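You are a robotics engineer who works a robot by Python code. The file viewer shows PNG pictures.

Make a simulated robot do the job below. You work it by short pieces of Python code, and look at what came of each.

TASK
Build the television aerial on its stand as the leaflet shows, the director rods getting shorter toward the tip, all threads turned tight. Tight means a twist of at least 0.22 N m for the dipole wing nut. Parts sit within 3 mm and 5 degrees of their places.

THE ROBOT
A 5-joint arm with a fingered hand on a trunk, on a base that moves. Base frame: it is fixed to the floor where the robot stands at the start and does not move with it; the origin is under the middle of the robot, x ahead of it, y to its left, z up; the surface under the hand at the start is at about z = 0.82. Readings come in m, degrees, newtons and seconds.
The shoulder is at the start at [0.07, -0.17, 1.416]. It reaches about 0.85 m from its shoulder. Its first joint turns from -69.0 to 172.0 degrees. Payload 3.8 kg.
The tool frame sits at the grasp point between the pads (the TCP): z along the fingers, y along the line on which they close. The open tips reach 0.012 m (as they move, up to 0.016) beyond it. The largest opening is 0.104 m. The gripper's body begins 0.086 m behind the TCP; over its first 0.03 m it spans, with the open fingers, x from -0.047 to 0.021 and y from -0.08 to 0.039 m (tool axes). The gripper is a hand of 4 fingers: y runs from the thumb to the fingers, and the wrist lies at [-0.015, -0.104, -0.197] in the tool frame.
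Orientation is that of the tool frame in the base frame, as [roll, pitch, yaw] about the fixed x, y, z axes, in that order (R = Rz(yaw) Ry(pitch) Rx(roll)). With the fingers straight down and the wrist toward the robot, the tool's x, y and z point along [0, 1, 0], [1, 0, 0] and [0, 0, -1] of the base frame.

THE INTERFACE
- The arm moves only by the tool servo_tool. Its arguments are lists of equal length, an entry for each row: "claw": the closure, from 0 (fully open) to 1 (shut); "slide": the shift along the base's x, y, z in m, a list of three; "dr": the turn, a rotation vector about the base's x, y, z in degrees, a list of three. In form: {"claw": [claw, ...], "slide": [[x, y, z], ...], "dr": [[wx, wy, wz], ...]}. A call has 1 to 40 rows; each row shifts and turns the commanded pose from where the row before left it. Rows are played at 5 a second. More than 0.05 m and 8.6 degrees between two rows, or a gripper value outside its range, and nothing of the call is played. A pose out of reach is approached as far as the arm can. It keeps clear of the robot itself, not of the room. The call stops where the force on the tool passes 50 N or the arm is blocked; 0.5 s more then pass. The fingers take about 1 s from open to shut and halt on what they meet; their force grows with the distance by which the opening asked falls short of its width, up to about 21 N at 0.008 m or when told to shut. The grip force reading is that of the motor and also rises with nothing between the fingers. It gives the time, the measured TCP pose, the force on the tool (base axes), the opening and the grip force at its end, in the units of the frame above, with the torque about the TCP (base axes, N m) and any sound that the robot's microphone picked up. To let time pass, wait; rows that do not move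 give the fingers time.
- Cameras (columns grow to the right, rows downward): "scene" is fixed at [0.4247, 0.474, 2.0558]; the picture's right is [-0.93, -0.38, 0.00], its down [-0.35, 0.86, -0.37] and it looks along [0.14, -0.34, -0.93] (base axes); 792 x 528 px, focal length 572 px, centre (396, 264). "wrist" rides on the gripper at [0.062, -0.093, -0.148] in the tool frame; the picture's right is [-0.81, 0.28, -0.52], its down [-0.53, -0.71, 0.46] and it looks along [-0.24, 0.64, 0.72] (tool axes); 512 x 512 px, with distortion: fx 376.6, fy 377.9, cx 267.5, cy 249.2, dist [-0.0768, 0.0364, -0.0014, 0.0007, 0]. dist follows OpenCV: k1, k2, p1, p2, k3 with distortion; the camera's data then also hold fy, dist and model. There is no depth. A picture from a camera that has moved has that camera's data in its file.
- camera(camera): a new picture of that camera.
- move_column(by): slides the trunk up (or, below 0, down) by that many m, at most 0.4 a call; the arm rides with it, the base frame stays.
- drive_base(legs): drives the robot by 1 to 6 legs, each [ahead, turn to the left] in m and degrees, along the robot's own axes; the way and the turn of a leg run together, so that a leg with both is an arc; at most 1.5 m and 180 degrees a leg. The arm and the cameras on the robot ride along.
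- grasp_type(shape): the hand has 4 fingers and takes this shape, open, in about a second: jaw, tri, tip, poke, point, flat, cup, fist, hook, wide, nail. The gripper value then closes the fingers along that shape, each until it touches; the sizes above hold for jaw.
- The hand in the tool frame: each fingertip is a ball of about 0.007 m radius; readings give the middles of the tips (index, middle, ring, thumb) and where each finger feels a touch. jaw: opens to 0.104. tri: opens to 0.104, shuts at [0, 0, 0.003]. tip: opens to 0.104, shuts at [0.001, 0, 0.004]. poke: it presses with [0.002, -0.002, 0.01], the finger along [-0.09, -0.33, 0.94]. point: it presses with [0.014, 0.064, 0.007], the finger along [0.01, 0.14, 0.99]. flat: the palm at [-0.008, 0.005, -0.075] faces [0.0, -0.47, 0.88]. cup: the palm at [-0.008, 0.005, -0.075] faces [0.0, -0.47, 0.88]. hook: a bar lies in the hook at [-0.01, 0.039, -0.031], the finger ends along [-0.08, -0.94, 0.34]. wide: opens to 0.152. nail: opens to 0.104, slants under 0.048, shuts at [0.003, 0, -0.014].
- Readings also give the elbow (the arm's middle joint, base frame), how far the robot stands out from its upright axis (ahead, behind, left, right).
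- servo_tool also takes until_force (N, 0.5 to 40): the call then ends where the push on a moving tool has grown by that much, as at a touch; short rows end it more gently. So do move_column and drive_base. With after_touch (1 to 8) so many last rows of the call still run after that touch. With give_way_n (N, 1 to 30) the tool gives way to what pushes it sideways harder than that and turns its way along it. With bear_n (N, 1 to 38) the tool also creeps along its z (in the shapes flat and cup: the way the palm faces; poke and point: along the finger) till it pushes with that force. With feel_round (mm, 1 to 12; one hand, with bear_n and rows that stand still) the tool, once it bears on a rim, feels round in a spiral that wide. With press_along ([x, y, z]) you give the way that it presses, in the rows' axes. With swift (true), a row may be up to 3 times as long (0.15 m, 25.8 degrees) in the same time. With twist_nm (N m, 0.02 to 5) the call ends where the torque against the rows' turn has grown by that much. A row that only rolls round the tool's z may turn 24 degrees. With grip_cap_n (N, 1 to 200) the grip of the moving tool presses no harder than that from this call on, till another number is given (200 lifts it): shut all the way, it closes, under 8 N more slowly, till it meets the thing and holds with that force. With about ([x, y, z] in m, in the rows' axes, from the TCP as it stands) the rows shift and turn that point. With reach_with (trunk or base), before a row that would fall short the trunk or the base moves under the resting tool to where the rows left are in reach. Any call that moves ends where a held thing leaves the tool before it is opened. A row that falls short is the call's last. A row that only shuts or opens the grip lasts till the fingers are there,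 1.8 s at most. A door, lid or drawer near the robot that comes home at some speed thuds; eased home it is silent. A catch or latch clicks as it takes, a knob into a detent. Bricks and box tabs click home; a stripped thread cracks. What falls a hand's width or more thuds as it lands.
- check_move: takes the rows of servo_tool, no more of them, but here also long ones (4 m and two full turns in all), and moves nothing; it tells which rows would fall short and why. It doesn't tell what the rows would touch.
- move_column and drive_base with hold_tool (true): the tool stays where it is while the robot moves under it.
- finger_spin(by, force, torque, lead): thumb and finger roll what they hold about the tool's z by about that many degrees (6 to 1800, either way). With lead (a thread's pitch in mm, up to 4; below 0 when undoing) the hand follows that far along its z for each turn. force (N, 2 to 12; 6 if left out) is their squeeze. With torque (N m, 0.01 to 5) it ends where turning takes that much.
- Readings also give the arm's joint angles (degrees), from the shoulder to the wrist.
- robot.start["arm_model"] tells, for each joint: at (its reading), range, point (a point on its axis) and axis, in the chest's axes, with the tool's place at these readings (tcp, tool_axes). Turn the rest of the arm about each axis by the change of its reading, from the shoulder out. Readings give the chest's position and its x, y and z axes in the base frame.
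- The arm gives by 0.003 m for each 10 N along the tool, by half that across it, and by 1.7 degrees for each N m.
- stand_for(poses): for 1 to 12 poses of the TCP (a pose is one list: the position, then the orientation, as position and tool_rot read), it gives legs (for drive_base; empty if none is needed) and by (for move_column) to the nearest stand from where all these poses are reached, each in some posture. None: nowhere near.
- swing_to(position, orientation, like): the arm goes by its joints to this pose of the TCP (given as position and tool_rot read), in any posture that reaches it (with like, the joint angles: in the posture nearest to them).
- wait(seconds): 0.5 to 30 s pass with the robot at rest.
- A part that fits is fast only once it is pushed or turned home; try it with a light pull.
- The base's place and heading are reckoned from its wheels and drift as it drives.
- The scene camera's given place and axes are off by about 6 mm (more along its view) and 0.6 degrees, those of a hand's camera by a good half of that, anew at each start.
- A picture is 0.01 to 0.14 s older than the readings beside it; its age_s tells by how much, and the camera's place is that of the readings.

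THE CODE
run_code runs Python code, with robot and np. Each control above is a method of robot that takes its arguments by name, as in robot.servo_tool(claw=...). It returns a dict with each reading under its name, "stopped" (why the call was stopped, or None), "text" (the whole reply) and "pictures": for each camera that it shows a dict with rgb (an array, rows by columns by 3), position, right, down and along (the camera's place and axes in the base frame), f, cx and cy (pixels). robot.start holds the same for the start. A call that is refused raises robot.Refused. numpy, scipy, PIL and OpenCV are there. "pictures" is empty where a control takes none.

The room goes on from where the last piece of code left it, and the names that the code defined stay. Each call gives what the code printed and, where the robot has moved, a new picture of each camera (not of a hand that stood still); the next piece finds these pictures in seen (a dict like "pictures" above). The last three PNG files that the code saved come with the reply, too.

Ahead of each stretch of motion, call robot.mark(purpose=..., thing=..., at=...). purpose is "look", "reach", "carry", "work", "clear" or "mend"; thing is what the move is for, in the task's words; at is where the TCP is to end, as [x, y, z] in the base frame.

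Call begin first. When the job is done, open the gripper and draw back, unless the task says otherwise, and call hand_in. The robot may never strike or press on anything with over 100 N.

Request:
begin()

```text
The code runs in /workdir/runs/start0.
clock: 0.0
position: [0.4407, -0.4377, 1.0291]
tool_rot: [180.0, 0.0, 90.0]
contact_force: [-0.9, -0.1, -0.7]
ft_torque: [0.0, 0.01, 0.0]
finger_gap: 0.1036
gripper_force: 0.1
shape: jaw
fingertips: [[0.0059, 0.058, 0.0037], [-0.0119, 0.0588, 0.0045], [-0.0276, 0.0586, -0.0002], [-0.0003, -0.059, 0.0018]]
joint angles: [-53.0, 109.1, 0.0, 104.1, 0.0, -14.1, 109.1]
elbow: [0.1793, -0.4879, 1.4584]
trunk travel left (down, up): [-0.868, 0.072]
robot x, y, heading: [0.0019, 0.0018, 0.0]
stands out: [0.516, 0.272, 0.309, 0.56]
chest position: [-0.0002, -0.0004, 1.4171]
chest axes: [[1.0, 0.0, 0.0], [0.0, 1.0, 0.0003], [0.0, -0.0003, 1.0]]
at 0 s; pictures: scene, wrist
```

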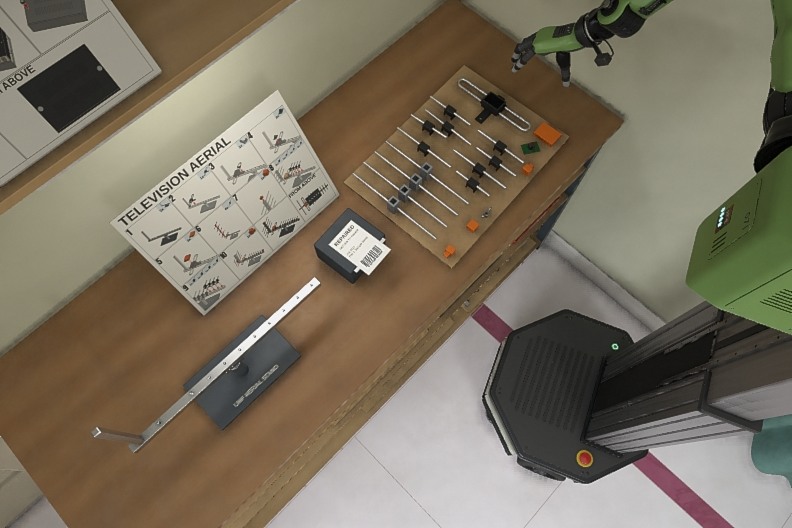

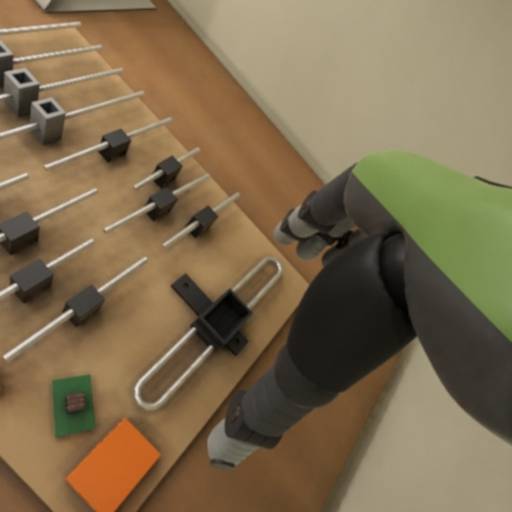

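```python
from PIL import Image
import cv2
S=robot.start
print(S.keys())
print(S['text'])
print(S['arm_model'])
p=S['pictures']
for k in p: print(k,{kk:v for kk,v in p[k].items() if kk!='rgb'})
def crop(rgb,x0,y0,x1,y1,s,name,rot=0):
    im=Image.fromarray(rgb).crop((x0,y0,x1,y1)).resize((int((x1-x0)*s),int((y1-y0)*s)),Image.BICUBIC)
    if rot: im=im.rotate(rot,Image.BICUBIC,expand=True)
    im.save(name)
sc=p['scene']['rgb']
crop(sc,100,80,350,330,5,'a.png',-36)
crop(sc,335,55,585,280,5,'b.png')
crop(sc,70,260,340,470,5,'c.png')
```

```text
dict_keys(['stopped', 'text', 'clock', 'position', 'tool_rot', 'contact_force', 'ft_torque', 'finger_gap', 'gripper_force', 'shape', 'fingertips', 'joint angles', 'elbow', 'trunk travel left (down, up)', 'robot x, y, heading', 'stands out', 'chest position', 'chest axes', 'pictures', 'arm_model'])
clock: 0.0
position: [0.4407, -0.4377, 1.0291]
tool_rot: [180.0, 0.0, 90.0]
contact_force: [-0.9, -0.1, -0.7]
ft_torque: [0.0, 0.01, 0.0]
finger_gap: 0.1036
gripper_force: 0.1
shape: jaw
fingertips: [[0.0059, 0.058, 0.0037], [-0.0119, 0.0588, 0.0045], [-0.0276, 0.0586, -0.0002], [-0.0003, -0.059, 0.0018]]
joint angles: [-53.0, 109.1, 0.0, 104.1, 0.0, -14.1, 109.1]
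elbow: [0.1793, -0.4879, 1.4584]
trunk travel left (down, up): [-0.868, 0.072]
robot x, y, heading: [0.0019, 0.0018, 0.0]
stands out: [0.516, 0.272, 0.309, 0.56]
chest position: [-0.0002, -0.0004, 1.4171]
chest axes: [[1.0, 0.0, 0.0], [0.0, 1.0, 0.0003], [0.0, -0.0003, 1.0]]
{'at': [-53.0, 109.11, 0.0, 104.1, 0.0, -14.09, 109.11], 'range': [[-66.0, 170.0], [-23.0, 147.0], [0.0, 0.0], [2.0, 144.0], [0.0, 0.0], [-115.0, 115.0], [-172.0, 172.0]], 'point': [[0.0699, -0.1, 0.0001], [0.0699, -0.1692, 0.0001], [0.0966, -0.2654, 0.0202], [0.1766, -0.49, 0.0434], [0.2356, -0.4963, -0.0313], [0.3358, -0.452, -0.1898], [0.3689, -0.452, -0.2338]], 'axis': [[0.0, -1.0, 0.0003], [-0.6019, 0.0002, 0.7986], [0.0, 0.0, 0.0], [0.7546, 0.3276, 0.5686], [0.0, 0.0, 0.0], [0.7546, 0.3276, 0.5686], [0.6019, -0.0001, -0.7986]], 'slides': [False, False, False, False, False, False, False], 'tcp': [0.4403, -0.437, -0.3871], 'tool_axes': [[-0.0001, 1.0, -0.0002], [1.0, 0.0001, 0.0001], [0.0001, -0.0002, -1.0]]}
scene {'position': array([0.4247, 0.474 , 2.0558]), 'right': array([-0.9259, -0.3778,  0.    ]), 'down': array([-0.351 ,  0.8602, -0.3699]), 'along': array([ 0.1397, -0.3424, -0.9291]), 'f': 571.8, 'cx': 396.0, 'cy': 264.0, 'age_s': 0.112}
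wrist {'position': array([ 0.3482, -0.3767,  1.1758]), 'right': array([ 0.2747, -0.811 ,  0.5165]), 'down': array([-0.7139, -0.5319, -0.4555]), 'along': array([ 0.6442, -0.2436, -0.7251]), 'f': 376.6, 'cx': 267.5, 'cy': 249.2, 'fy': 377.9, 'dist': array([-0.0768,  0.0364, -0.0014,  0.0007,  0.    ]), 'model': 'radial', 'age_s': 0.119}
at 0 s; pictures: a.png, b.png, c.png
```

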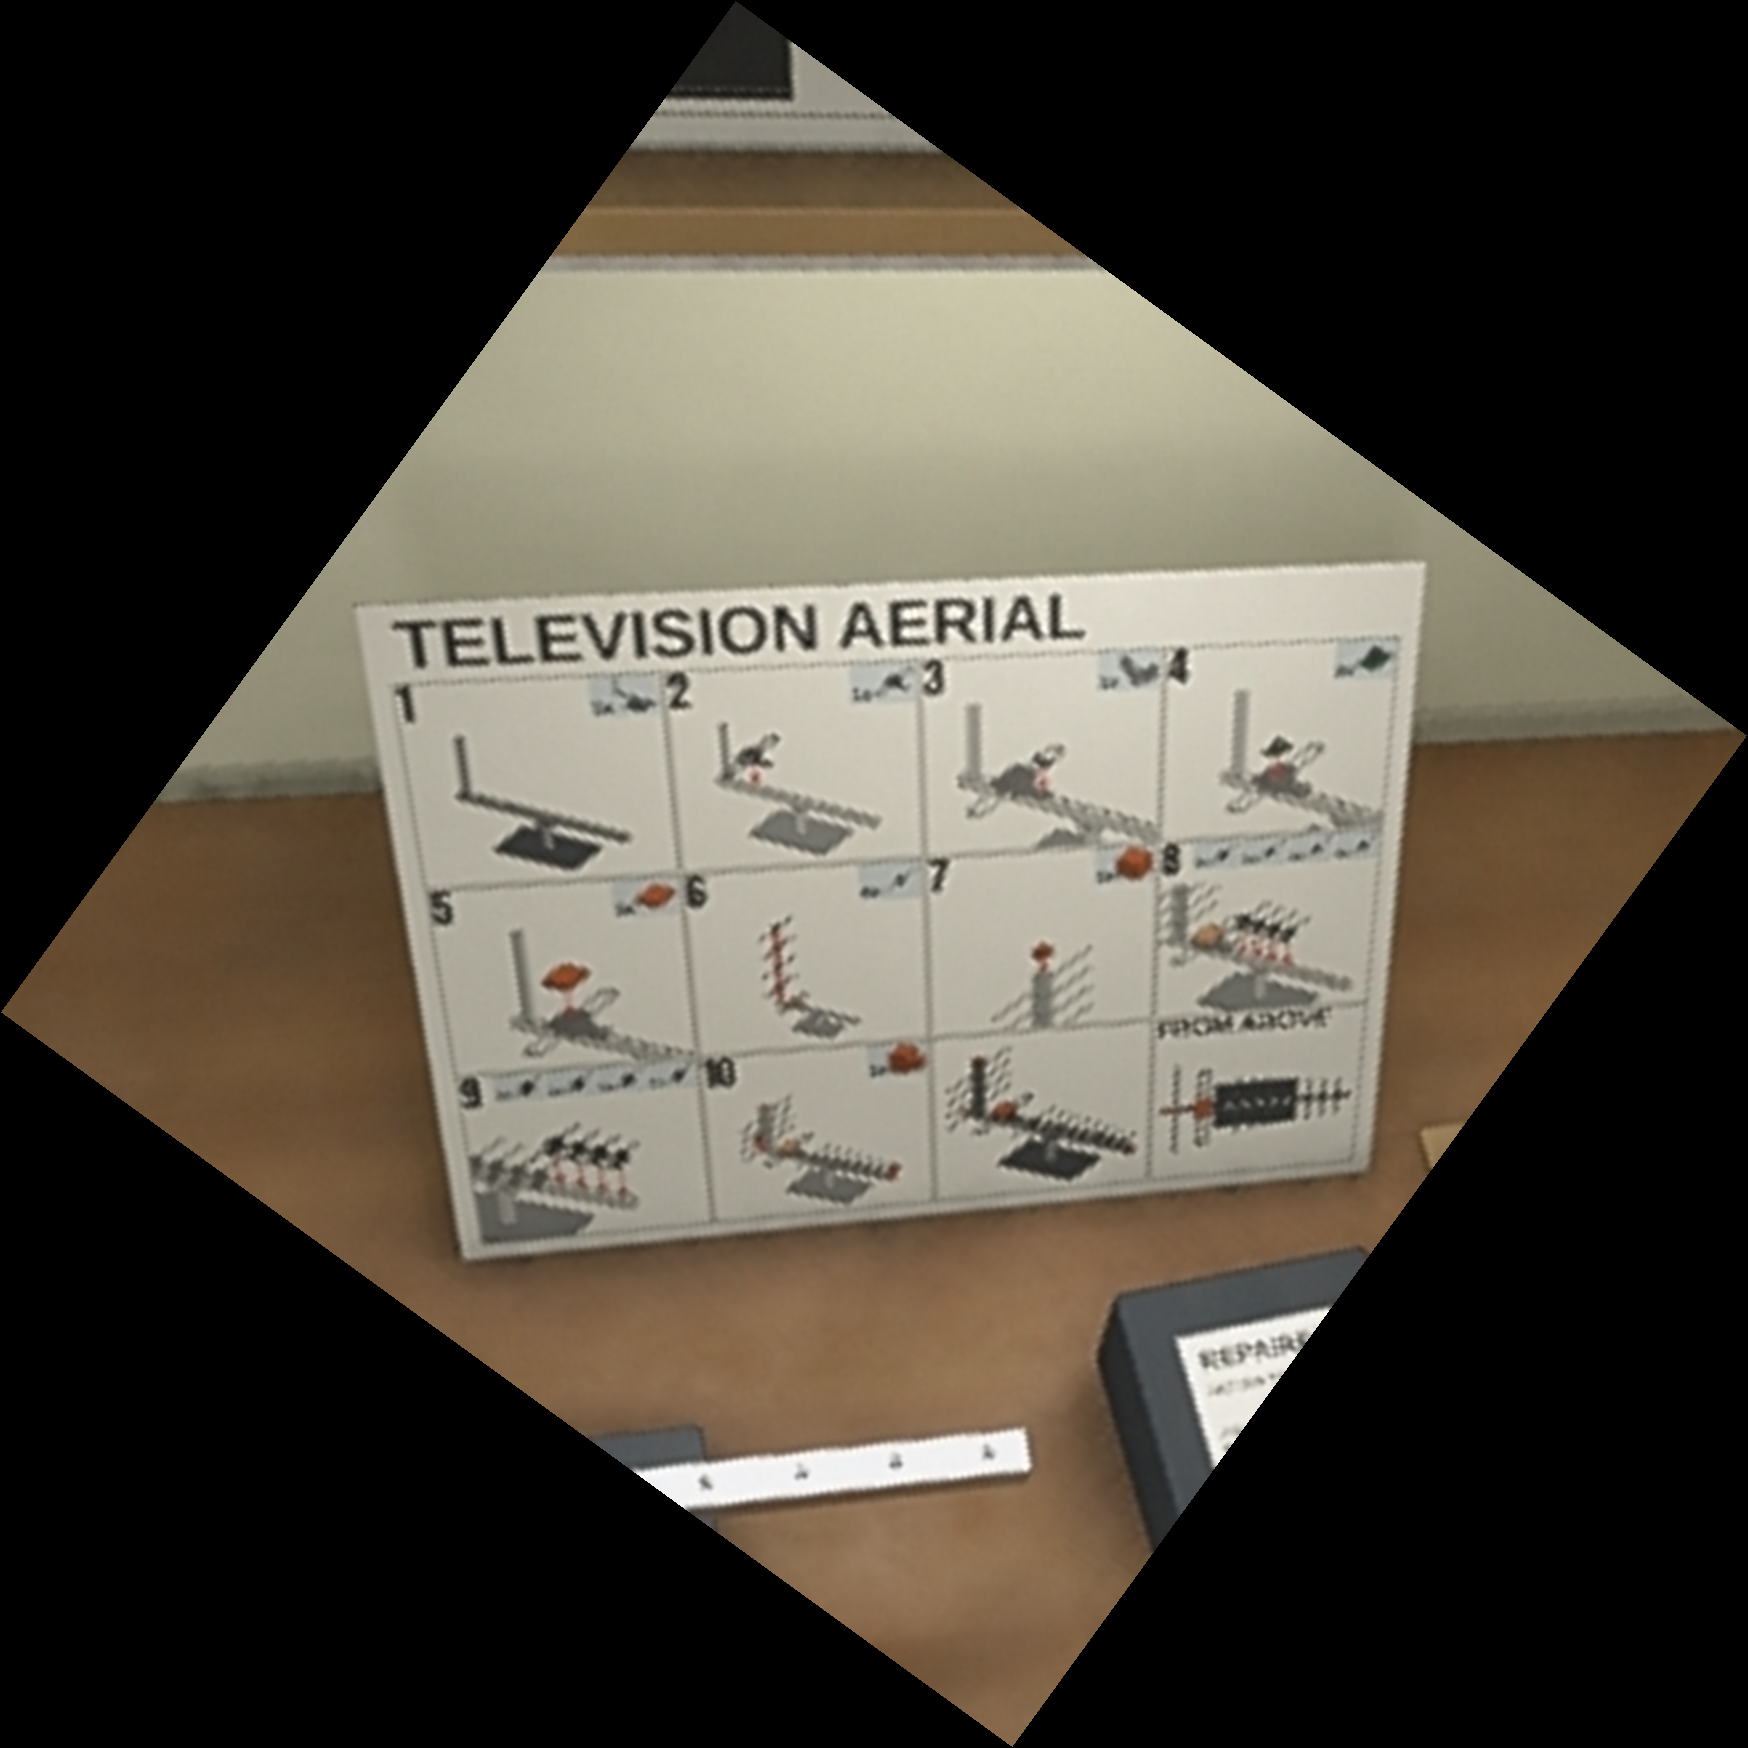

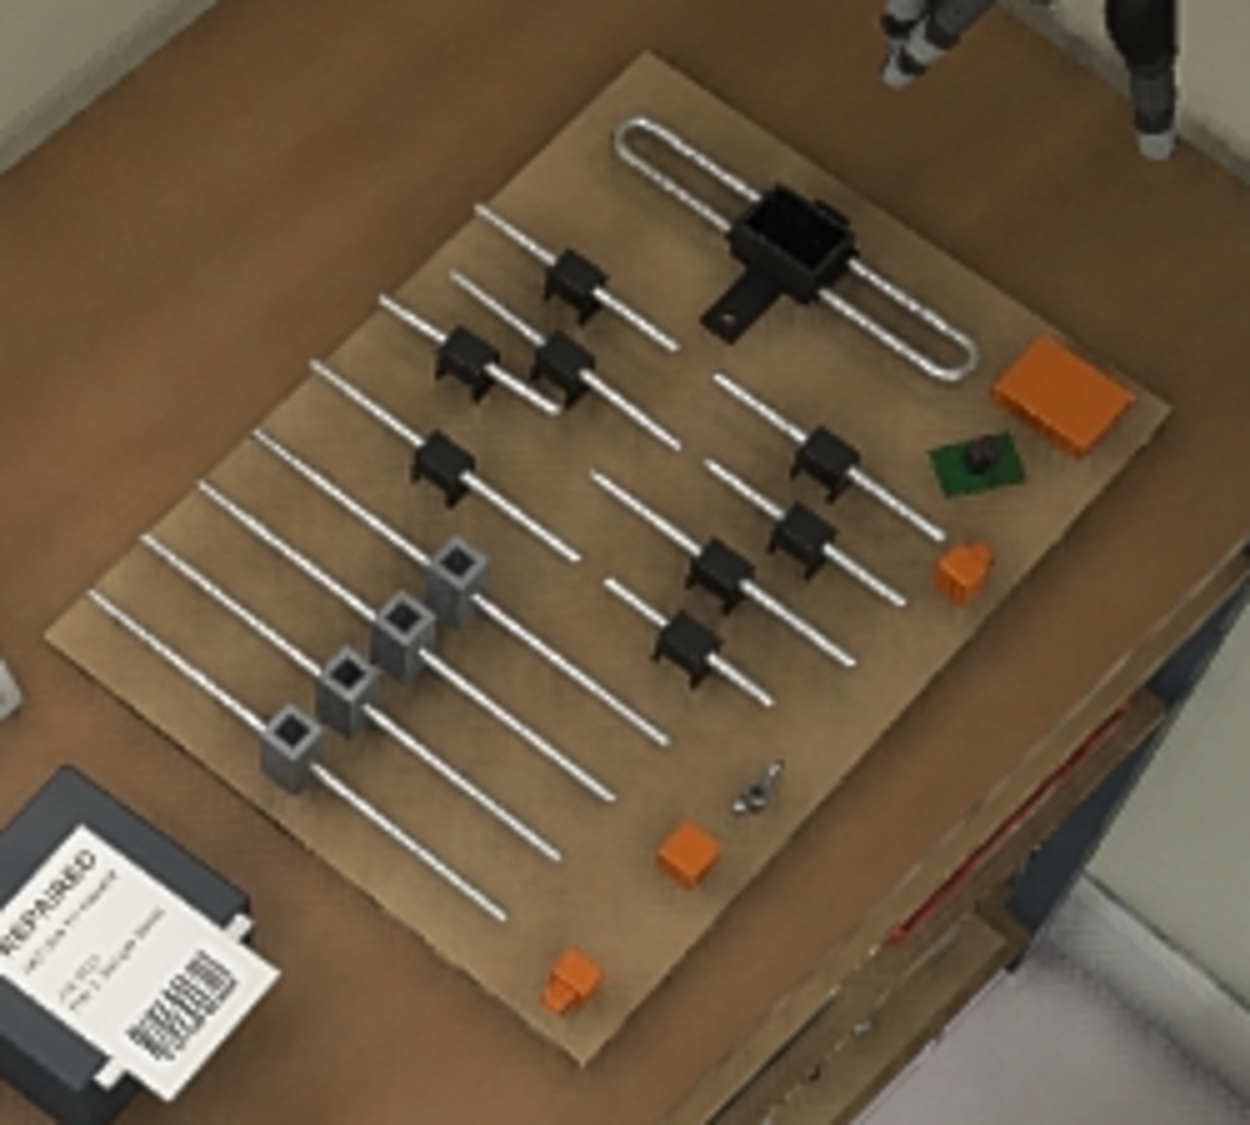

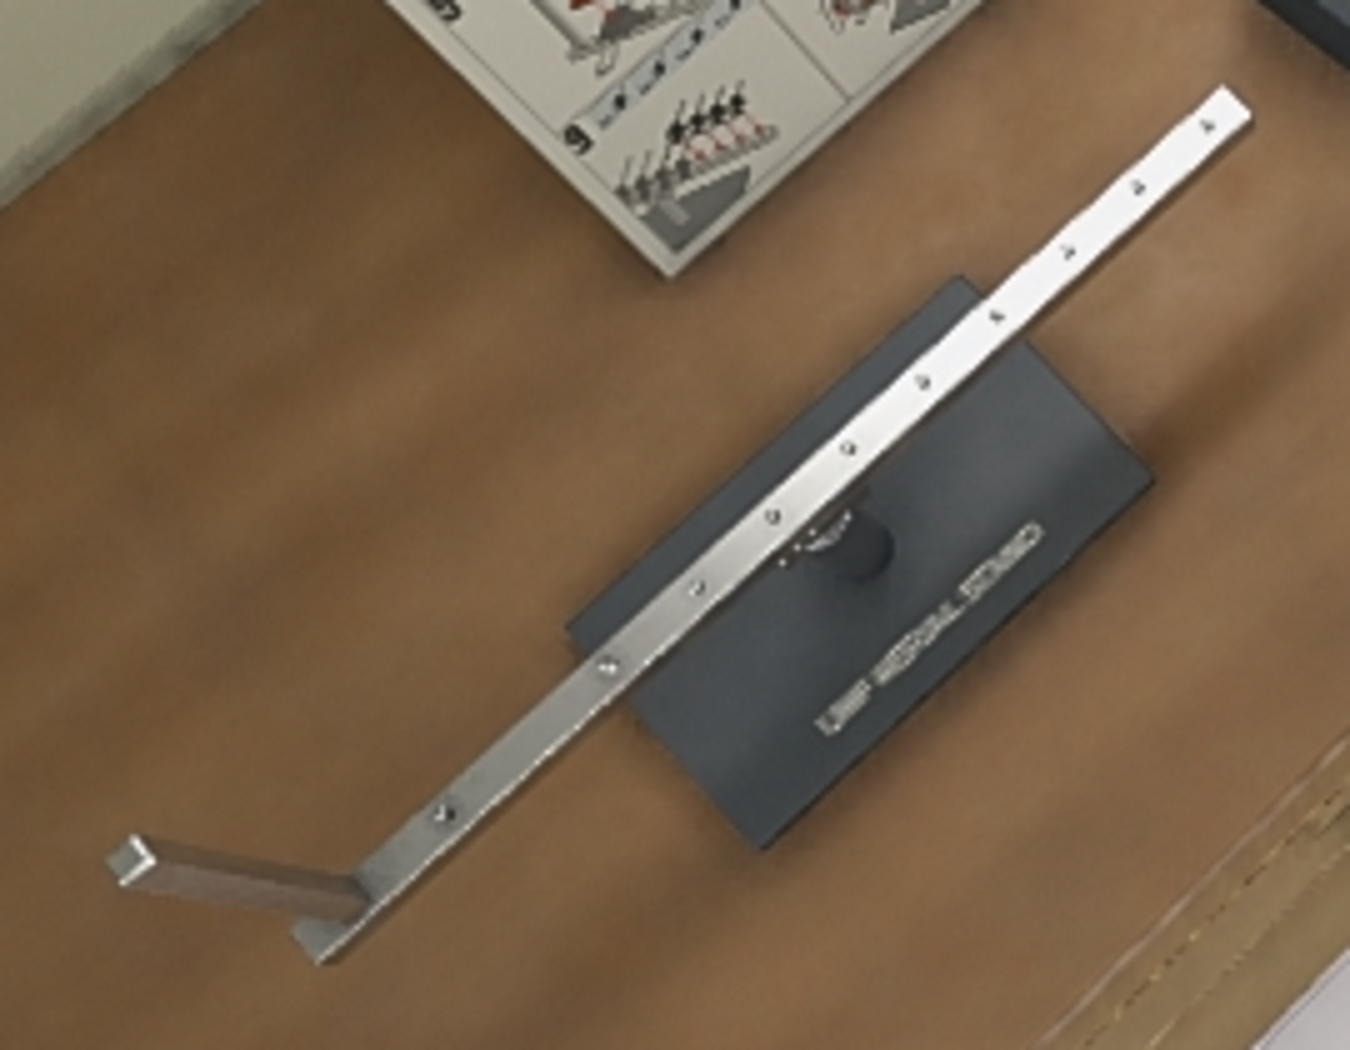

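```python
def grab(cam,n=8):
    acc=None
    for i in range(n):
        r=robot.camera(camera=cam); q=r['pictures'][cam]
        acc=q['rgb'].astype(float) if acc is None else acc+q['rgb']
    q=dict(q); q['rgb']=(acc/n).round().astype(np.uint8); q['avg']=acc/n
    return q
SC0=grab('scene',10); W0=grab('wrist',6)
print(robot.camera(camera='scene')['text'])
src=np.float32([[110.5,222],[277.5,90],[339.5,196],[204,315.5]])
dst=np.float32([[0,0],[1800,0],[1800,1300],[0,1300]])
H=cv2.getPerspectiveTransform(src,dst)
Image.fromarray(cv2.warpPerspective(SC0['rgb'],H,(1800,1300),flags=cv2.INTER_LANCZOS4)).save('a.png')
crop(SC0['rgb'],0,0,200,200,5,'b.png')
crop(W0['rgb'],0,0,340,512,3,'c.png')
```

```text
taken
at 0 s; pictures: a.png, b.png, c.png
```

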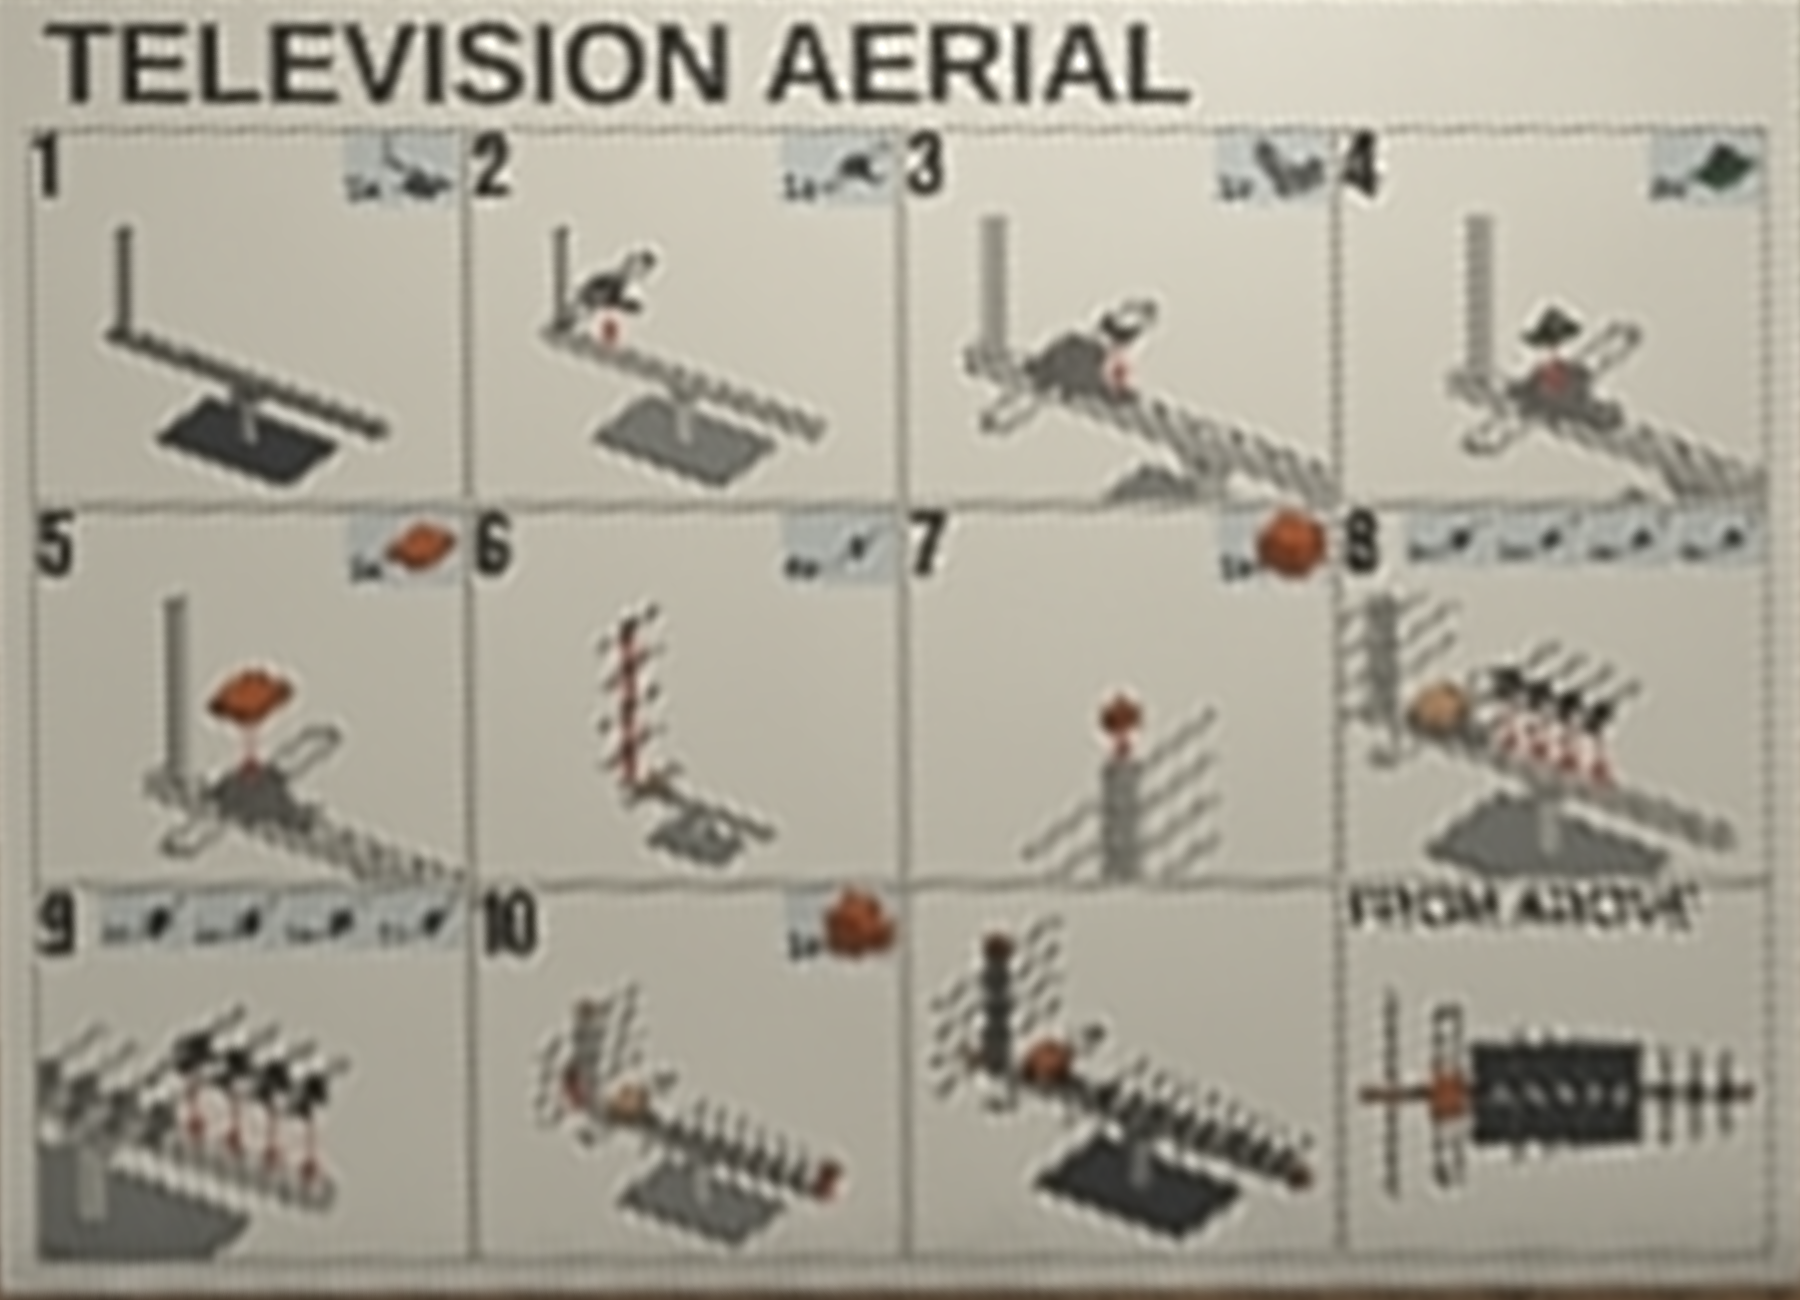

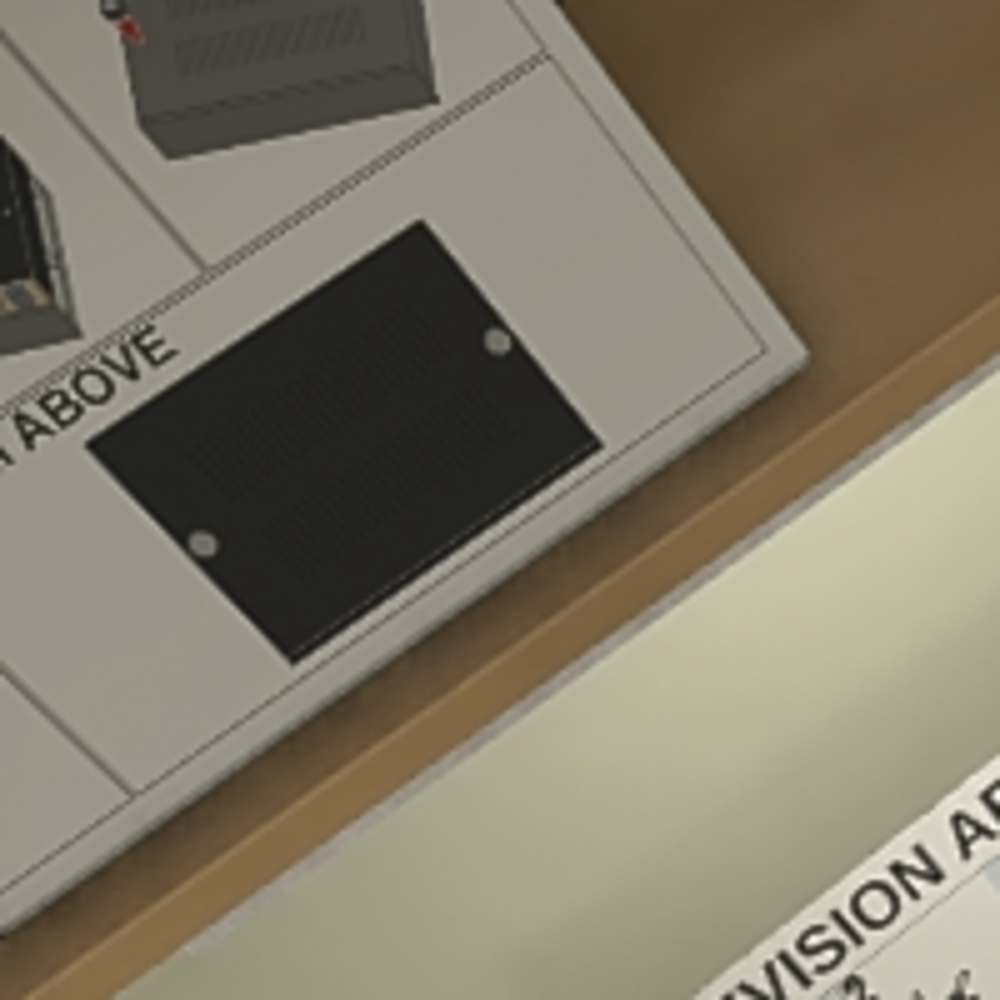

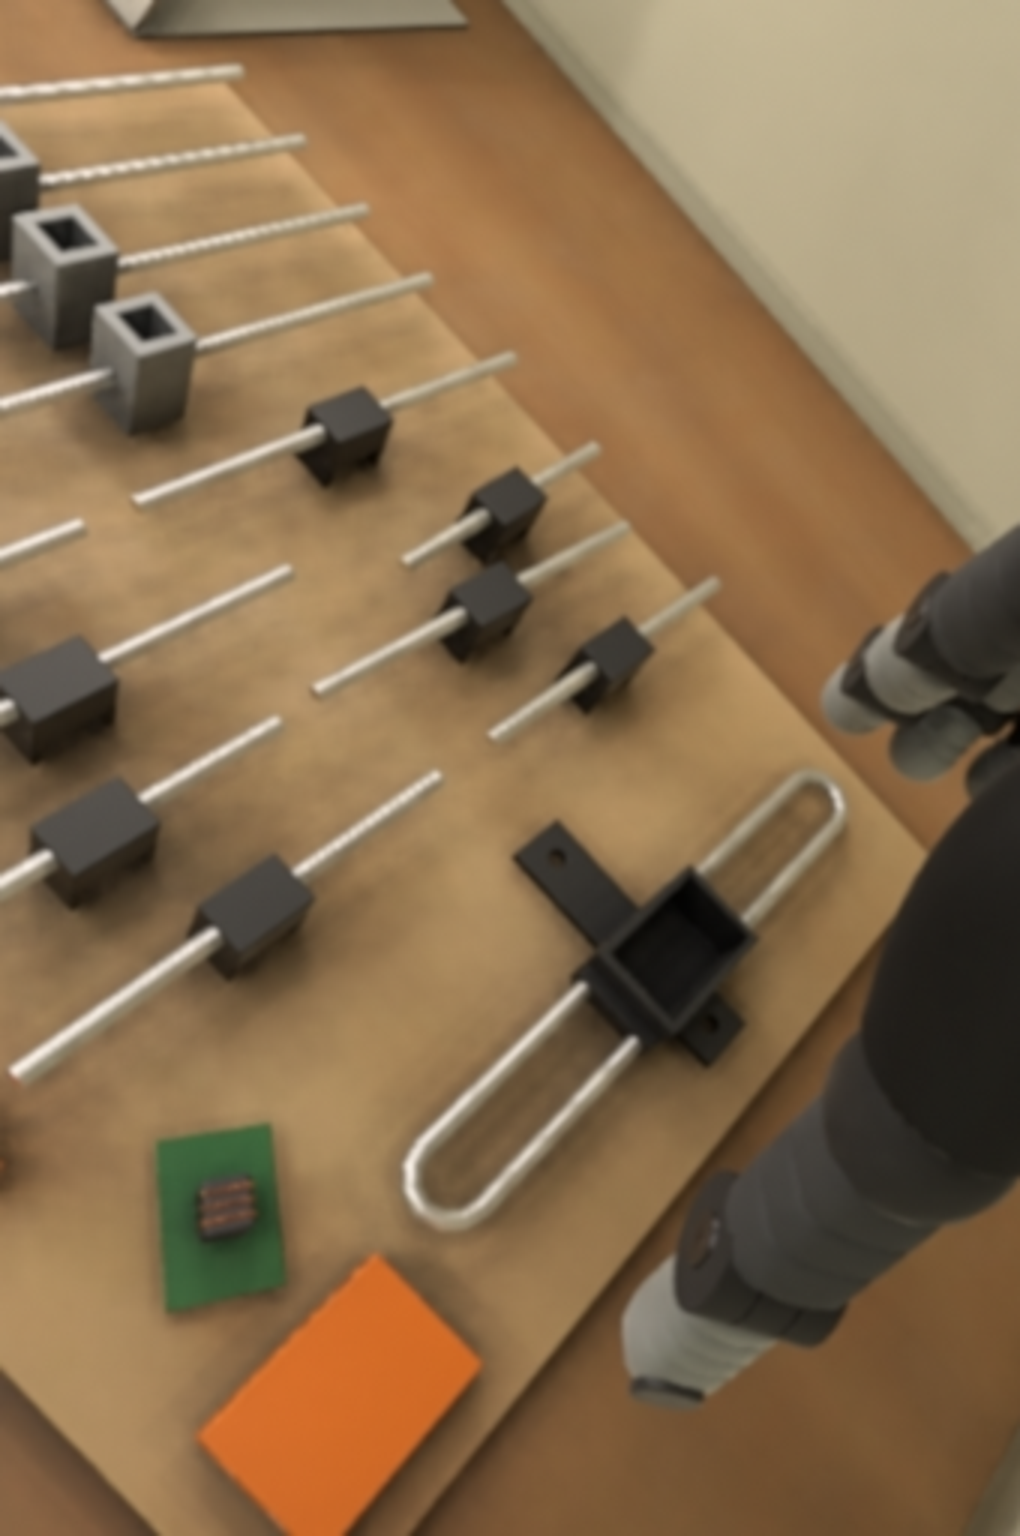

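```python
from scipy.spatial.transform import Rotation as Rot
from scipy.optimize import least_squares
np.set_printoptions(precision=4,suppress=True,linewidth=160)
A=np.array
def camR(c):
    M=np.stack([c['right'],c['down'],c['along']],1); U,_,V=np.linalg.svd(M); return U@V
def Kof(c): return A([[c['f'],0,c['cx']],[0,c.get('fy',c['f']),c['cy']],[0,0,1.]])
def ray(c,uv):
    n=cv2.undistortPoints(A([[uv]],float),Kof(c),A(c.get('dist',np.zeros(5)),float))[0,0]
    d=camR(c)@A([n[0],n[1],1]); return d/np.linalg.norm(d)
def onz(c,uv,z):
    d=ray(c,uv); o=c['position']; return o+d*(z-o[2])/d[2]
def proj(c,P):
    P=np.atleast_2d(P).astype(float); Q=(P-c['position'])@camR(c)
    uv=cv2.projectPoints(Q,np.zeros(3),np.zeros(3),Kof(c),A(c.get('dist',np.zeros(5)),float))[0][:,0]
    return uv
def tri(obs):
    M=np.zeros((3,3)); b=np.zeros(3)
    for c,uv in obs:
        d=ray(c,uv); Pm=np.eye(3)-np.outer(d,d); M+=Pm; b+=Pm@c['position']
    X=np.linalg.solve(M,b)
    return X,[np.round(proj(c,X)[0]-uv,1) for c,uv in obs]
def b_(x,y): return (335+x/5-0.5,55+y/5-0.5)
def c_(x,y): return (70+x/5-0.5,260+y/5-0.5)
def w_(x,y): return (x/3-0.5,y/3-0.5)
pairs={'dip hole':((728,319),(557,856)),'refl top':((458,561),(145,320)),'refl2 top':((403,616),(65,234)),
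'd1 a':((312,364),(516,356)),'d1 b':((579,559),(135,501)),'d2 a':((381,299),(599,447)),'d2 b':((558,410),(404,561)),
'd3 a':((452,274),(628,526)),'d3 b':((680,447),(314,690)),'d4 a':((476,208),(718,581)),'d4 b':((677,348),(491,737)),
'd5 a':((714,377),(440,775)),'d5 b':((945,540),(14,1077)),'lid c':((1044,336),(481,1363)),'lid d':((993,390),(379,1254)),
'pcb a':((930,452),(271,1124)),'pcb b':((946,497),(157,1141)),'pcb c':((1027,479),(167,1311)),'pcb d':((1011,433),(286,1285)),'r1':((251,432),(431,278)),'r4':((91,592),(243,71))}
for k,(s,w) in pairs.items(): print(k,*tri([(SC0,b_(*s)),(W0,w_(*w))]))
for k,uv in {'tray':[(648,50),(1171,408),(585,1065),(45,635)]}.items():
    for u in uv: print(k,onz(SC0,b_(*u),0.823))
for u in [(1155,480),(763,850),(565,630),(962,274)]: print('base',onz(SC0,c_(*u),0.83))
for u in [(1238,101),(1208,126),(1138,187),(1068,251),(996,317),(923,382),(848,448),(773,516),(697,587),(608,665),(444,813),(305,945)]: print('boom',onz(SC0,c_(*u),0.92))
for u in [(265,527),(625,121),(457,0),(0,355)]: print('table',onz(SC0,u,0.82))
```

```text
dip hole [ 0.5563 -0.4259  0.8308] [array([1. , 2.3]), array([ 5.6, -2.7])]
refl top [ 0.6255 -0.2177  0.8699] [array([1.4, 2.4]), array([ 6.6, -2.5])]
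refl2 top [ 0.6386 -0.1801  0.8691] [array([1.6, 2.5]), array([ 7. , -2.5])]
d1 a [ 0.7396 -0.3081  0.8495] [array([0.7, 2.1]), array([ 4.1, -1.3])]
d1 b [ 0.5745 -0.2515  0.8529] [array([1.5, 2.2]), array([ 6.5, -3. ])]
d2 a [ 0.7223 -0.3576  0.8492] [array([0.5, 2.1]), array([ 4.1, -1.2])]
d2 b [ 0.614  -0.327   0.8519] [array([1.2, 2.5]), array([ 6.1, -2.6])]
d3 a [ 0.6945 -0.3857  0.8481] [array([0.6, 2.3]), array([ 4.5, -1.4])]
d3 b [ 0.5504 -0.3302  0.8523] [array([1.4, 2.3]), array([ 6.4, -3.3])]
d4 a [ 0.6985 -0.4293  0.8469] [array([0.4, 2.2]), array([ 4.3, -1.2])]
d4 b [ 0.5717 -0.3849  0.8504] [array([1.2, 2.5]), array([ 6.3, -2.9])]
d5 a [ 0.5491 -0.3772  0.8493] [array([1.2, 2.3]), array([ 6., -3.])]
d5 b [ 0.4133 -0.3299  0.8551] [array([1.9, 1.3]), array([ 6.7, -5.9])]
lid c [ 0.4023 -0.4661  0.8485] [array([1.9, 1.6]), array([ 5.8, -6.8])]
lid d [ 0.4166 -0.4299  0.8426] [array([1.9, 1.6]), array([ 6. , -6.3])]
pcb a [ 0.4352 -0.3882  0.8353] [array([1.8, 1.6]), array([ 6. , -5.4])]
pcb b [ 0.4192 -0.3653  0.8369] [array([2.1, 1.6]), array([ 7. , -6.7])]
pcb c [ 0.3852 -0.3892  0.8402] [array([2.2, 1.3]), array([ 6.5, -7.8])]
pcb d [ 0.4009 -0.4119  0.8395] [array([1.9, 1.4]), array([ 5.8, -6.6])]
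r1 [ 0.7526 -0.2607  0.8473] [array([0.8, 2.3]), array([ 4.4, -1.4])]
r4 [ 0.789  -0.1469  0.8497] [array([0.9, 1.9]), array([ 3.9, -1.1])]
tray [ 0.6588 -0.5855  0.823 ]
tray [ 0.3353 -0.4713  0.823 ]
tray [ 0.4878 -0.0209  0.823 ]
tray [ 0.8124 -0.134   0.823 ]
base [0.7201 0.2983 0.83  ]
base [0.8029 0.4994 0.83  ]
base [0.9245 0.4514 0.83  ]
base [0.8402 0.2469 0.83  ]
boom [0.7365 0.1515 0.92  ]
boom [0.7434 0.1664 0.92  ]
boom [0.7589 0.202  0.92  ]
boom [0.7736 0.2381 0.92  ]
boom [0.7884 0.2747 0.92  ]
boom [0.8035 0.3104 0.92  ]
boom [0.8189 0.3462 0.92  ]
boom [0.8336 0.3821 0.92  ]
boom [0.8479 0.4185 0.92  ]
boom [0.8653 0.4586 0.92  ]
boom [0.8956 0.5318 0.92  ]
boom [0.9191 0.5938 0.92  ]
table [0.6388 0.6311 0.82  ]
table [ 0.213  -0.5732  0.82  ]
table [ 0.7555 -0.797   0.82  ]
table [1.3317 0.5442 0.82  ]
at 0 s; pictures: none, as the robot has not moved
```

```python
AM=S['arm_model']; JI=[0,1,3,5,6]
q0=A(AM['at'])[JI]; QR=A(AM['range'])[JI]; PT=A(AM['point'])[JI]; AX=A(AM['axis'])[JI]; AX/=np.linalg.norm(AX,axis=1)[:,None]
T0=A(AM['tcp']); R0=A(AM['tool_axes']).T
def rod(a,th):
    K=A([[0,-a[2],a[1]],[a[2],0,-a[0]],[-a[1],a[0],0]]); return np.eye(3)+np.sin(th)*K+(1-np.cos(th))*K@K
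def fk(q,full=False):
    R=np.eye(3); t=np.zeros(3); pts=[]
    for i in range(5):
        pts.append(R@PT[i]+t)
        Ri=rod(AX[i],np.radians(q[i]-q0[i])); ti=PT[i]-Ri@PT[i]
        t=R@ti+t; R=R@Ri
    return (R@T0+t,R@R0,pts) if full else (R@T0+t,R@R0)
def Rz(d): return rod(A([0,0,1.]),np.radians(d))
def Rdown(ang):  # tool z down, tool y heading 'ang' deg
    return Rz(ang)@A([[0,1,0],[1,0,0],[0,0,-1.]])
def rv(R): return cv2.Rodrigues(R)[0][:,0]
def ik(P,R,base=(0,0,0),seeds=None,allsol=False):
    Rb=Rz(base[2]); Pl=Rb.T@(A(P)-A([base[0],base[1],0])); Rl=Rb.T@R
    def f(x):
        p,r=fk(x[:5]); return np.r_[(p+A([0,0,x[5]])-Pl)*5,rv(r@Rl.T)]
    lo=np.r_[QR[:,0],0.55]; hi=np.r_[QR[:,1],1.488]
    if seeds is None: seeds=[np.r_[q0,1.3],[20,40,90,0,0,1.3],[40,20,60,-40,-60,1.3],[-30,80,60,20,60,1.2],[60,60,60,30,0,1.1],[100,80,60,30,-60,1.1]]
    out=[]
    for s in seeds:
        r=least_squares(f,np.clip(s,lo+1e-3,hi-1e-3),bounds=(lo,hi),x_scale=[50]*5+[0.3],max_nfev=40)
        if r.cost<1e-6:
            if not allsol: return r.x
            if not any(np.abs(r.x-o).max()<2 for o in out): out.append(r.x)
    return out if allsol else None
print(fk(q0),ik(S['position'],Rdown(0),allsol=True))
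import time; t0=time.time()
for ang in [-90,-60,-30,0,30,60,90]:
    print('ang',ang)
    for x in [0.7,0.55,0.4,0.25]:
        s=''
        for y in [0.4,0.25,0.1,-0.05,-0.2,-0.35,-0.5,-0.65,-0.8]:
            r=ik([x,y,0.87],Rdown(ang),seeds=[np.r_[q0,1.3],[20,40,90,0,0,1.3],[60,60,60,30,0,1.1]])
            s+='  ---- ' if r is None else ' %5.2f '%r[5]
        print(x,s)
print(time.time()-t0)
```

```text
(array([ 0.4403, -0.437 , -0.3871]), array([[-0.0001,  1.    ,  0.0001],
       [ 1.    ,  0.0001, -0.0002],
       [-0.0002,  0.0001, -1.    ]])) [array([-53.0036, 109.1455, 103.9302, -13.9141, 109.157 ,   1.416 ])]
ang -90
0.7   ----   ----   ----   ----   ----   ----   ----   ----   ---- 
0.55   ----   ----   ----   ----   ----   ----   ----   ----   ---- 
0.4   ----   ----   ----   ----   ----   ----   1.36   1.44   1.19 
0.25   ----   ----   ----   ----   ----   ----   1.45   ----   0.86 
ang -60
0.7   ----   ----   ----   ----   ----   ----   ----   ----   ---- 
0.55   ----   ----   ----   ----   ----   ----   1.33   ----   ---- 
0.4   ----   ----   ----   ----   ----   1.22   1.46   ----   ---- 
0.25   ----   ----   ----   ----   ----   ----   1.42   ----   0.84 
ang -30
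0.7   ----   ----   ----   ----   ----   ----   ----   ----   ---- 
0.55   ----   ----   ----   ----   ----   1.41   ----   ----   ---- 
0.4   ----   ----   ----   ----   ----   1.44   1.30   1.27   ---- 
0.25   ----   ----   ----   ----   ----   ----   1.43   1.37   1.21 
ang 0
0.7   ----   ----   ----   ----   ----   ----   ----   ----   ---- 
0.55   ----   ----   ----   ----   ----   1.18   1.16   ----   ---- 
0.4   ----   ----   ----   ----   ----   1.25   1.29   1.23   ---- 
0.25   ----   ----   ----   ----   ----   1.38   1.40   1.34   ---- 
ang 30
0.7   ----   ----   1.29   ----   ----   ----   ----   ----   ---- 
0.55   ----   ----   ----   ----   ----   1.07   1.04   ----   ---- 
0.4   ----   ----   ----   1.21   1.13   1.26   1.27   1.13   ---- 
0.25   ----   ----   ----   ----   ----   1.36   1.37   1.27   ---- 
ang 60
0.7   ----   ----   ----   ----   ----   ----   ----   ----   ---- 
0.55   ----   ----   ----   ----   ----   ----   ----   ----   ---- 
0.4   ----   ----   ----   ----   1.11   1.24   1.22   ----   ---- 
0.25   ----   ----   ----   ----   1.25   ----   ----   1.20   ---- 
ang 90
0.7   ----   ----   ----   ----   ----   ----   ----   ----   ---- 
0.55   ----   ----   ----   ----   ----   ----   ----   ----   ---- 
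0.4   ----   ----   ----   ----   ----   1.22   1.19   ----   ---- 
0.25   ----   ----   ----   ----   1.25   ----   ----   ----   ---- 
33.882575273513794
at 0 s; pictures: none, as the robot has not moved
```

```python
SH=PT[1].copy(); W_=PT[3].copy(); EL=PT[2].copy()
WT=R0.T@(W_-T0); A7T=R0.T@AX[4]; L1=np.linalg.norm(EL-SH); L2=np.linalg.norm(W_-EL)
u0=(EL-SH)/L1; v0=np.cross(AX[2],u0); CA=(AX[1]@u0,AX[1]@v0); f0=(W_-EL)/L2
def sang(a,b,ax): return np.degrees(np.arctan2(np.cross(a,b)@ax,a@b-(a@ax)*(b@ax)))
BEND0=np.radians(sang(u0,f0,AX[2])); print(WT,A7T,L1,L2,CA,np.degrees(BEND0))
HS=np.arange(0.85,1.4881,0.004)
def ikf(P,R,base=(0,0,0),HS=HS,margin=0):
    Rb=Rz(base[2]); Pl=Rb.T@(A(P)-A([base[0],base[1],0])); Rl=Rb.T@R
    W=Pl+Rl@WT; a7=Rl@A7T; out=[]
    def geo(hs,sg):
        D=W-SH-np.outer(hs,[0,0,1]); d=np.linalg.norm(D,axis=1); e=D/d[:,None]
        m=np.cross(e,a7); m=sg*m/np.linalg.norm(m,axis=1)[:,None]
        ca=(L1**2+d**2-L2**2)/(2*L1*d); ok=np.abs(ca)<1; al=-np.sign(BEND0)*np.arccos(np.clip(ca,-1,1))
        u=e*np.cos(al)[:,None]+np.cross(m,e)*np.sin(al)[:,None]
        a2=CA[0]*u+CA[1]*np.cross(m,u)
        return a2[:,1],ok,u,m,a2,D
    for sg in (1,-1):
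        g,ok,*_=geo(HS,sg)
        for i in np.where((g[:-1]*g[1:]<=0)&ok[:-1]&ok[1:]&(np.abs(g[:-1]-g[1:])<0.5))[0]:
            h=HS[i]+(HS[i+1]-HS[i])*g[i]/(g[i]-g[i+1]); _,_,u,m,a2,D=[z[0] for z in geo(A([h]),sg)]
            d1=sang(AX[1],a2,AX[0]); R1=rod(AX[0],np.radians(d1))
            d2=sang(R1@AX[2],m,R1@AX[1]); R2=R1@rod(AX[1],np.radians(d2))
            fo=(D-L1*u)/L2; d4=sang(R2@f0,fo,m); R4=R2@rod(AX[2],np.radians(d4))
            d6=sang(R4@AX[4],a7,m); R6=R4@rod(AX[3],np.radians(d6))
            d7=sang(R6@R0[:,0],Rl[:,0],a7)
            q=q0+A([d1,d2,d4,d6,d7]); mid=QR.mean(1); q=(q-mid+180)%360-180+mid
            if np.all(q>=QR[:,0]+margin)&np.all(q<=QR[:,1]-margin): out.append(np.r_[q,h])
    return out
print(ikf(S['position'],Rdown(0)))
ys=np.arange(0.3,-0.9,-0.075)
for ang in [-150,-120,-90,-60,-30,0,30,60,90]:
    print('ang',ang,' '.join('%5.2f'%y for y in ys))
    for x in [0.75,0.65,0.55,0.45,0.35,0.25,0.15,0.05,-0.05,-0.15]:
        s=''
        for y in ys:
            r=ikf([x,y,0.87],Rdown(ang))
            s+='   -  ' if not r else ' %4.2f'%max(z[5] for z in r)+(' ' if len(r)==1 else '*')
        if '1.' in s or '0.' in s: print('%6.2f'%x,s)
for u in [(548,236),(665,320),(540,243),(275,520)]: print('floor',onz(SC0,u,0.0))
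for u in [(500,343),(565,310),(627,333),(487,395),(517,455),(585,482),(648,455)]: print('robot base',onz(SC0,u,0.2))
```

```text
[-0.015  -0.1045 -0.1973] [-0.      0.6018  0.7986] 0.3408407546054315 0.2849050368105134 (np.float64(-0.08715751312602882), np.float64(-0.9961945350330933)) 93.12947087703434
[array([-53.0056, 109.1371, 103.9316, -13.9162, 109.1486,   1.4161])]
ang -150  0.30  0.22  0.15  0.07 -0.00 -0.08 -0.15 -0.23 -0.30 -0.38 -0.45 -0.53 -0.60 -0.68 -0.75 -0.83
  0.35    -     -     -     -     -     -     -     -     -     -   1.45  1.46  1.41  1.31    -     -  
  0.15    -     -     -     -     -     -     -     -     -     -     -     -     -     -     -   1.00 
  0.05    -     -     -     -     -     -     -     -   1.41    -     -     -     -     -     -   0.91 
 -0.05    -     -     -     -     -     -     -     -   1.39    -     -     -     -     -     -   0.89 
ang -120  0.30  0.22  0.15  0.07 -0.00 -0.08 -0.15 -0.23 -0.30 -0.38 -0.45 -0.53 -0.60 -0.68 -0.75 -0.83
  0.35    -     -     -     -     -     -     -     -     -     -     -   1.42  1.45  1.41  1.30*   -  
  0.25    -     -     -     -     -     -     -     -     -     -   1.44    -     -     -     -   0.98 
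  0.15    -     -     -     -     -     -     -     -     -   1.37  1.48    -     -     -     -   0.89 
  0.05    -     -     -     -     -     -     -     -     -   1.36  1.48    -     -     -     -   0.85 
 -0.15    -     -     -     -     -     -     -     -     -     -     -     -     -     -     -   0.88 
ang -90  0.30  0.22  0.15  0.07 -0.00 -0.08 -0.15 -0.23 -0.30 -0.38 -0.45 -0.53 -0.60 -0.68 -0.75 -0.83
  0.45    -     -     -     -     -     -     -     -     -     -     -   1.33  1.38  1.36* 1.24*   -  
  0.35    -     -     -     -     -     -     -     -     -     -   1.35  1.43  1.48    -   0.89  0.99 
  0.25    -     -     -     -     -     -     -     -     -   1.29  1.40  1.47    -     -     -   0.89 
  0.15    -     -     -     -     -     -     -     -     -   1.29  1.39  1.46    -     -     -   0.85 
 -0.05    -     -     -     -     -     -     -     -     -     -     -     -     -     -     -   0.88 
 -0.15    -     -     -     -     -     -     -     -     -     -     -     -     -     -   1.39* 0.95 
ang -60  0.30  0.22  0.15  0.07 -0.00 -0.08 -0.15 -0.23 -0.30 -0.38 -0.45 -0.53 -0.60 -0.68 -0.75 -0.83
  0.55    -     -     -     -     -     -     -     -     -     -   1.24  1.36  0.91  0.96    -     -  
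  0.45    -     -     -     -     -     -     -     -     -   1.23  1.37  1.46    -     -   0.90    -  
  0.35    -     -     -     -     -     -     -     -     -   1.30  1.41    -     -     -     -   0.94 
  0.25    -     -     -     -     -     -     -     -     -   1.30    -   1.46    -     -     -   0.88 
  0.15    -     -     -     -     -     -     -     -     -     -     -     -     -   1.41  1.35  1.27*
  0.05    -     -     -     -     -     -     -     -     -     -     -     -     -     -   1.40  1.28*
 -0.05    -     -     -     -     -     -     -     -     -     -     -     -     -     -   1.40  0.97 
 -0.15    -     -     -     -     -     -     -     -     -     -     -     -   1.48    -   0.97    -  
ang -30  0.30  0.22  0.15  0.07 -0.00 -0.08 -0.15 -0.23 -0.30 -0.38 -0.45 -0.53 -0.60 -0.68 -0.75 -0.83
  0.65    -     -     -     -     -     -     -     -     -   1.37* 0.86  0.86    -     -     -     -  
  0.55    -     -     -     -     -     -     -     -   1.24  1.48    -     -     -     -     -     -  
  0.45    -     -     -     -     -     -     -     -   1.32    -     -     -   1.27  1.22  1.12    -  
  0.35    -     -     -     -     -     -     -     -   1.32  1.47* 1.31  1.32  1.32  1.29  1.22    -  
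  0.25    -     -     -     -     -     -     -     -     -     -     -   1.42  1.39  1.35  1.29  1.12 
  0.15    -     -     -     -     -     -     -     -     -     -     -     -   1.48  1.41  1.33  0.97 
  0.05    -     -     -     -     -     -     -     -     -     -     -     -     -   1.44  1.35    -  
ang 0  0.30  0.22  0.15  0.07 -0.00 -0.08 -0.15 -0.23 -0.30 -0.38 -0.45 -0.53 -0.60 -0.68 -0.75 -0.83
  0.65    -     -     -     -     -     -     -     -     -     -   1.05    -     -     -     -     -  
  0.55    -     -     -     -     -     -     -     -     -   1.18  1.17  1.15  1.09    -     -     -  
  0.45    -     -     -     -     -     -     -     -   1.21  1.24  1.25  1.25  1.22  1.14    -     -  
  0.35    -     -     -     -     -     -     -     -   1.24  1.30  1.32  1.33  1.30  1.25  1.09    -  
  0.25    -     -     -     -     -     -     -     -   1.34  1.39  1.40  1.40  1.37  1.31  1.20*   -  
  0.15    -     -     -     -     -   1.47  1.46  1.47  1.48  1.48  1.47  1.45  1.42  1.36  1.24    -  
  0.05    -     -     -     -     -     -     -     -     -     -     -   1.48  1.44  1.37    -     -  
 -0.05    -     -     -     -     -     -     -     -     -     -     -   1.49  1.43    -     -     -  
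 -0.15    -     -     -     -     -     -     -     -     -     -     -   1.45    -   1.17    -     -  
ang 30  0.30  0.22  0.15  0.07 -0.00 -0.08 -0.15 -0.23 -0.30 -0.38 -0.45 -0.53 -0.60 -0.68 -0.75 -0.83
  0.65    -     -     -   1.38*   -     -     -     -     -     -     -     -     -     -     -     -  
  0.55    -     -     -     -   1.27    -     -     -   1.04  1.08  1.08  0.99*   -     -     -     -  
  0.45    -     -     -     -   1.35    -     -   1.11  1.19  1.22  1.23  1.20  1.13    -     -     -  
  0.35    -     -     -     -     -     -     -   1.20  1.27  1.30  1.31  1.30  1.25  1.14    -     -  
  0.25    -     -     -     -     -     -     -     -   1.33  1.37  1.37  1.36  1.32  1.24    -     -  
  0.15    -     -     -     -     -     -     -     -     -     -   1.41  1.40  1.36  1.28    -     -  
  0.05    -     -     -     -     -     -     -     -     -     -     -     -   1.37  1.28    -     -  
ang 60  0.30  0.22  0.15  0.07 -0.00 -0.08 -0.15 -0.23 -0.30 -0.38 -0.45 -0.53 -0.60 -0.68 -0.75 -0.83
  0.45    -     -     -     -     -     -     -   1.03* 1.15  1.19  1.18  1.13    -     -     -     -  
  0.35    -     -     -     -     -     -   1.04* 1.21  1.26  1.29  1.29  1.26  1.18    -     -     -  
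  0.25    -     -     -     -     -     -     -   1.27  1.32    -     -     -     -   1.12    -     -  
ang 90  0.30  0.22  0.15  0.07 -0.00 -0.08 -0.15 -0.23 -0.30 -0.38 -0.45 -0.53 -0.60 -0.68 -0.75 -0.83
  0.45    -     -     -     -     -     -     -     -   1.08* 1.14  1.13    -     -     -     -     -  
  0.35    -     -     -     -     -     -     -   1.19  1.25  1.27    -     -     -     -     -     -  
  0.25    -     -     -     -     -     -   0.90  1.27    -     -     -     -     -     -     -     -  
 -0.15    -     -     -     -     -     -   0.91    -     -     -     -     -     -     -     -     -  
floor [ 0.2234 -0.6205  0.    ]
floor [-0.2786 -0.4544  0.    ]
floor [ 0.2438 -0.5796  0.    ]
floor [0.7599 0.7043 0.    ]
robot base [ 0.2786 -0.0794  0.2   ]
robot base [ 0.1108 -0.271   0.2   ]
robot base [-0.1026 -0.2717  0.2   ]
robot base [0.2635 0.0978 0.2   ]
robot base [0.1189 0.2359 0.2   ]
robot base [-0.0958  0.2323  0.2   ]
robot base [-0.2551  0.0833  0.2   ]
at 0 s; pictures: none, as the robot has not moved
```

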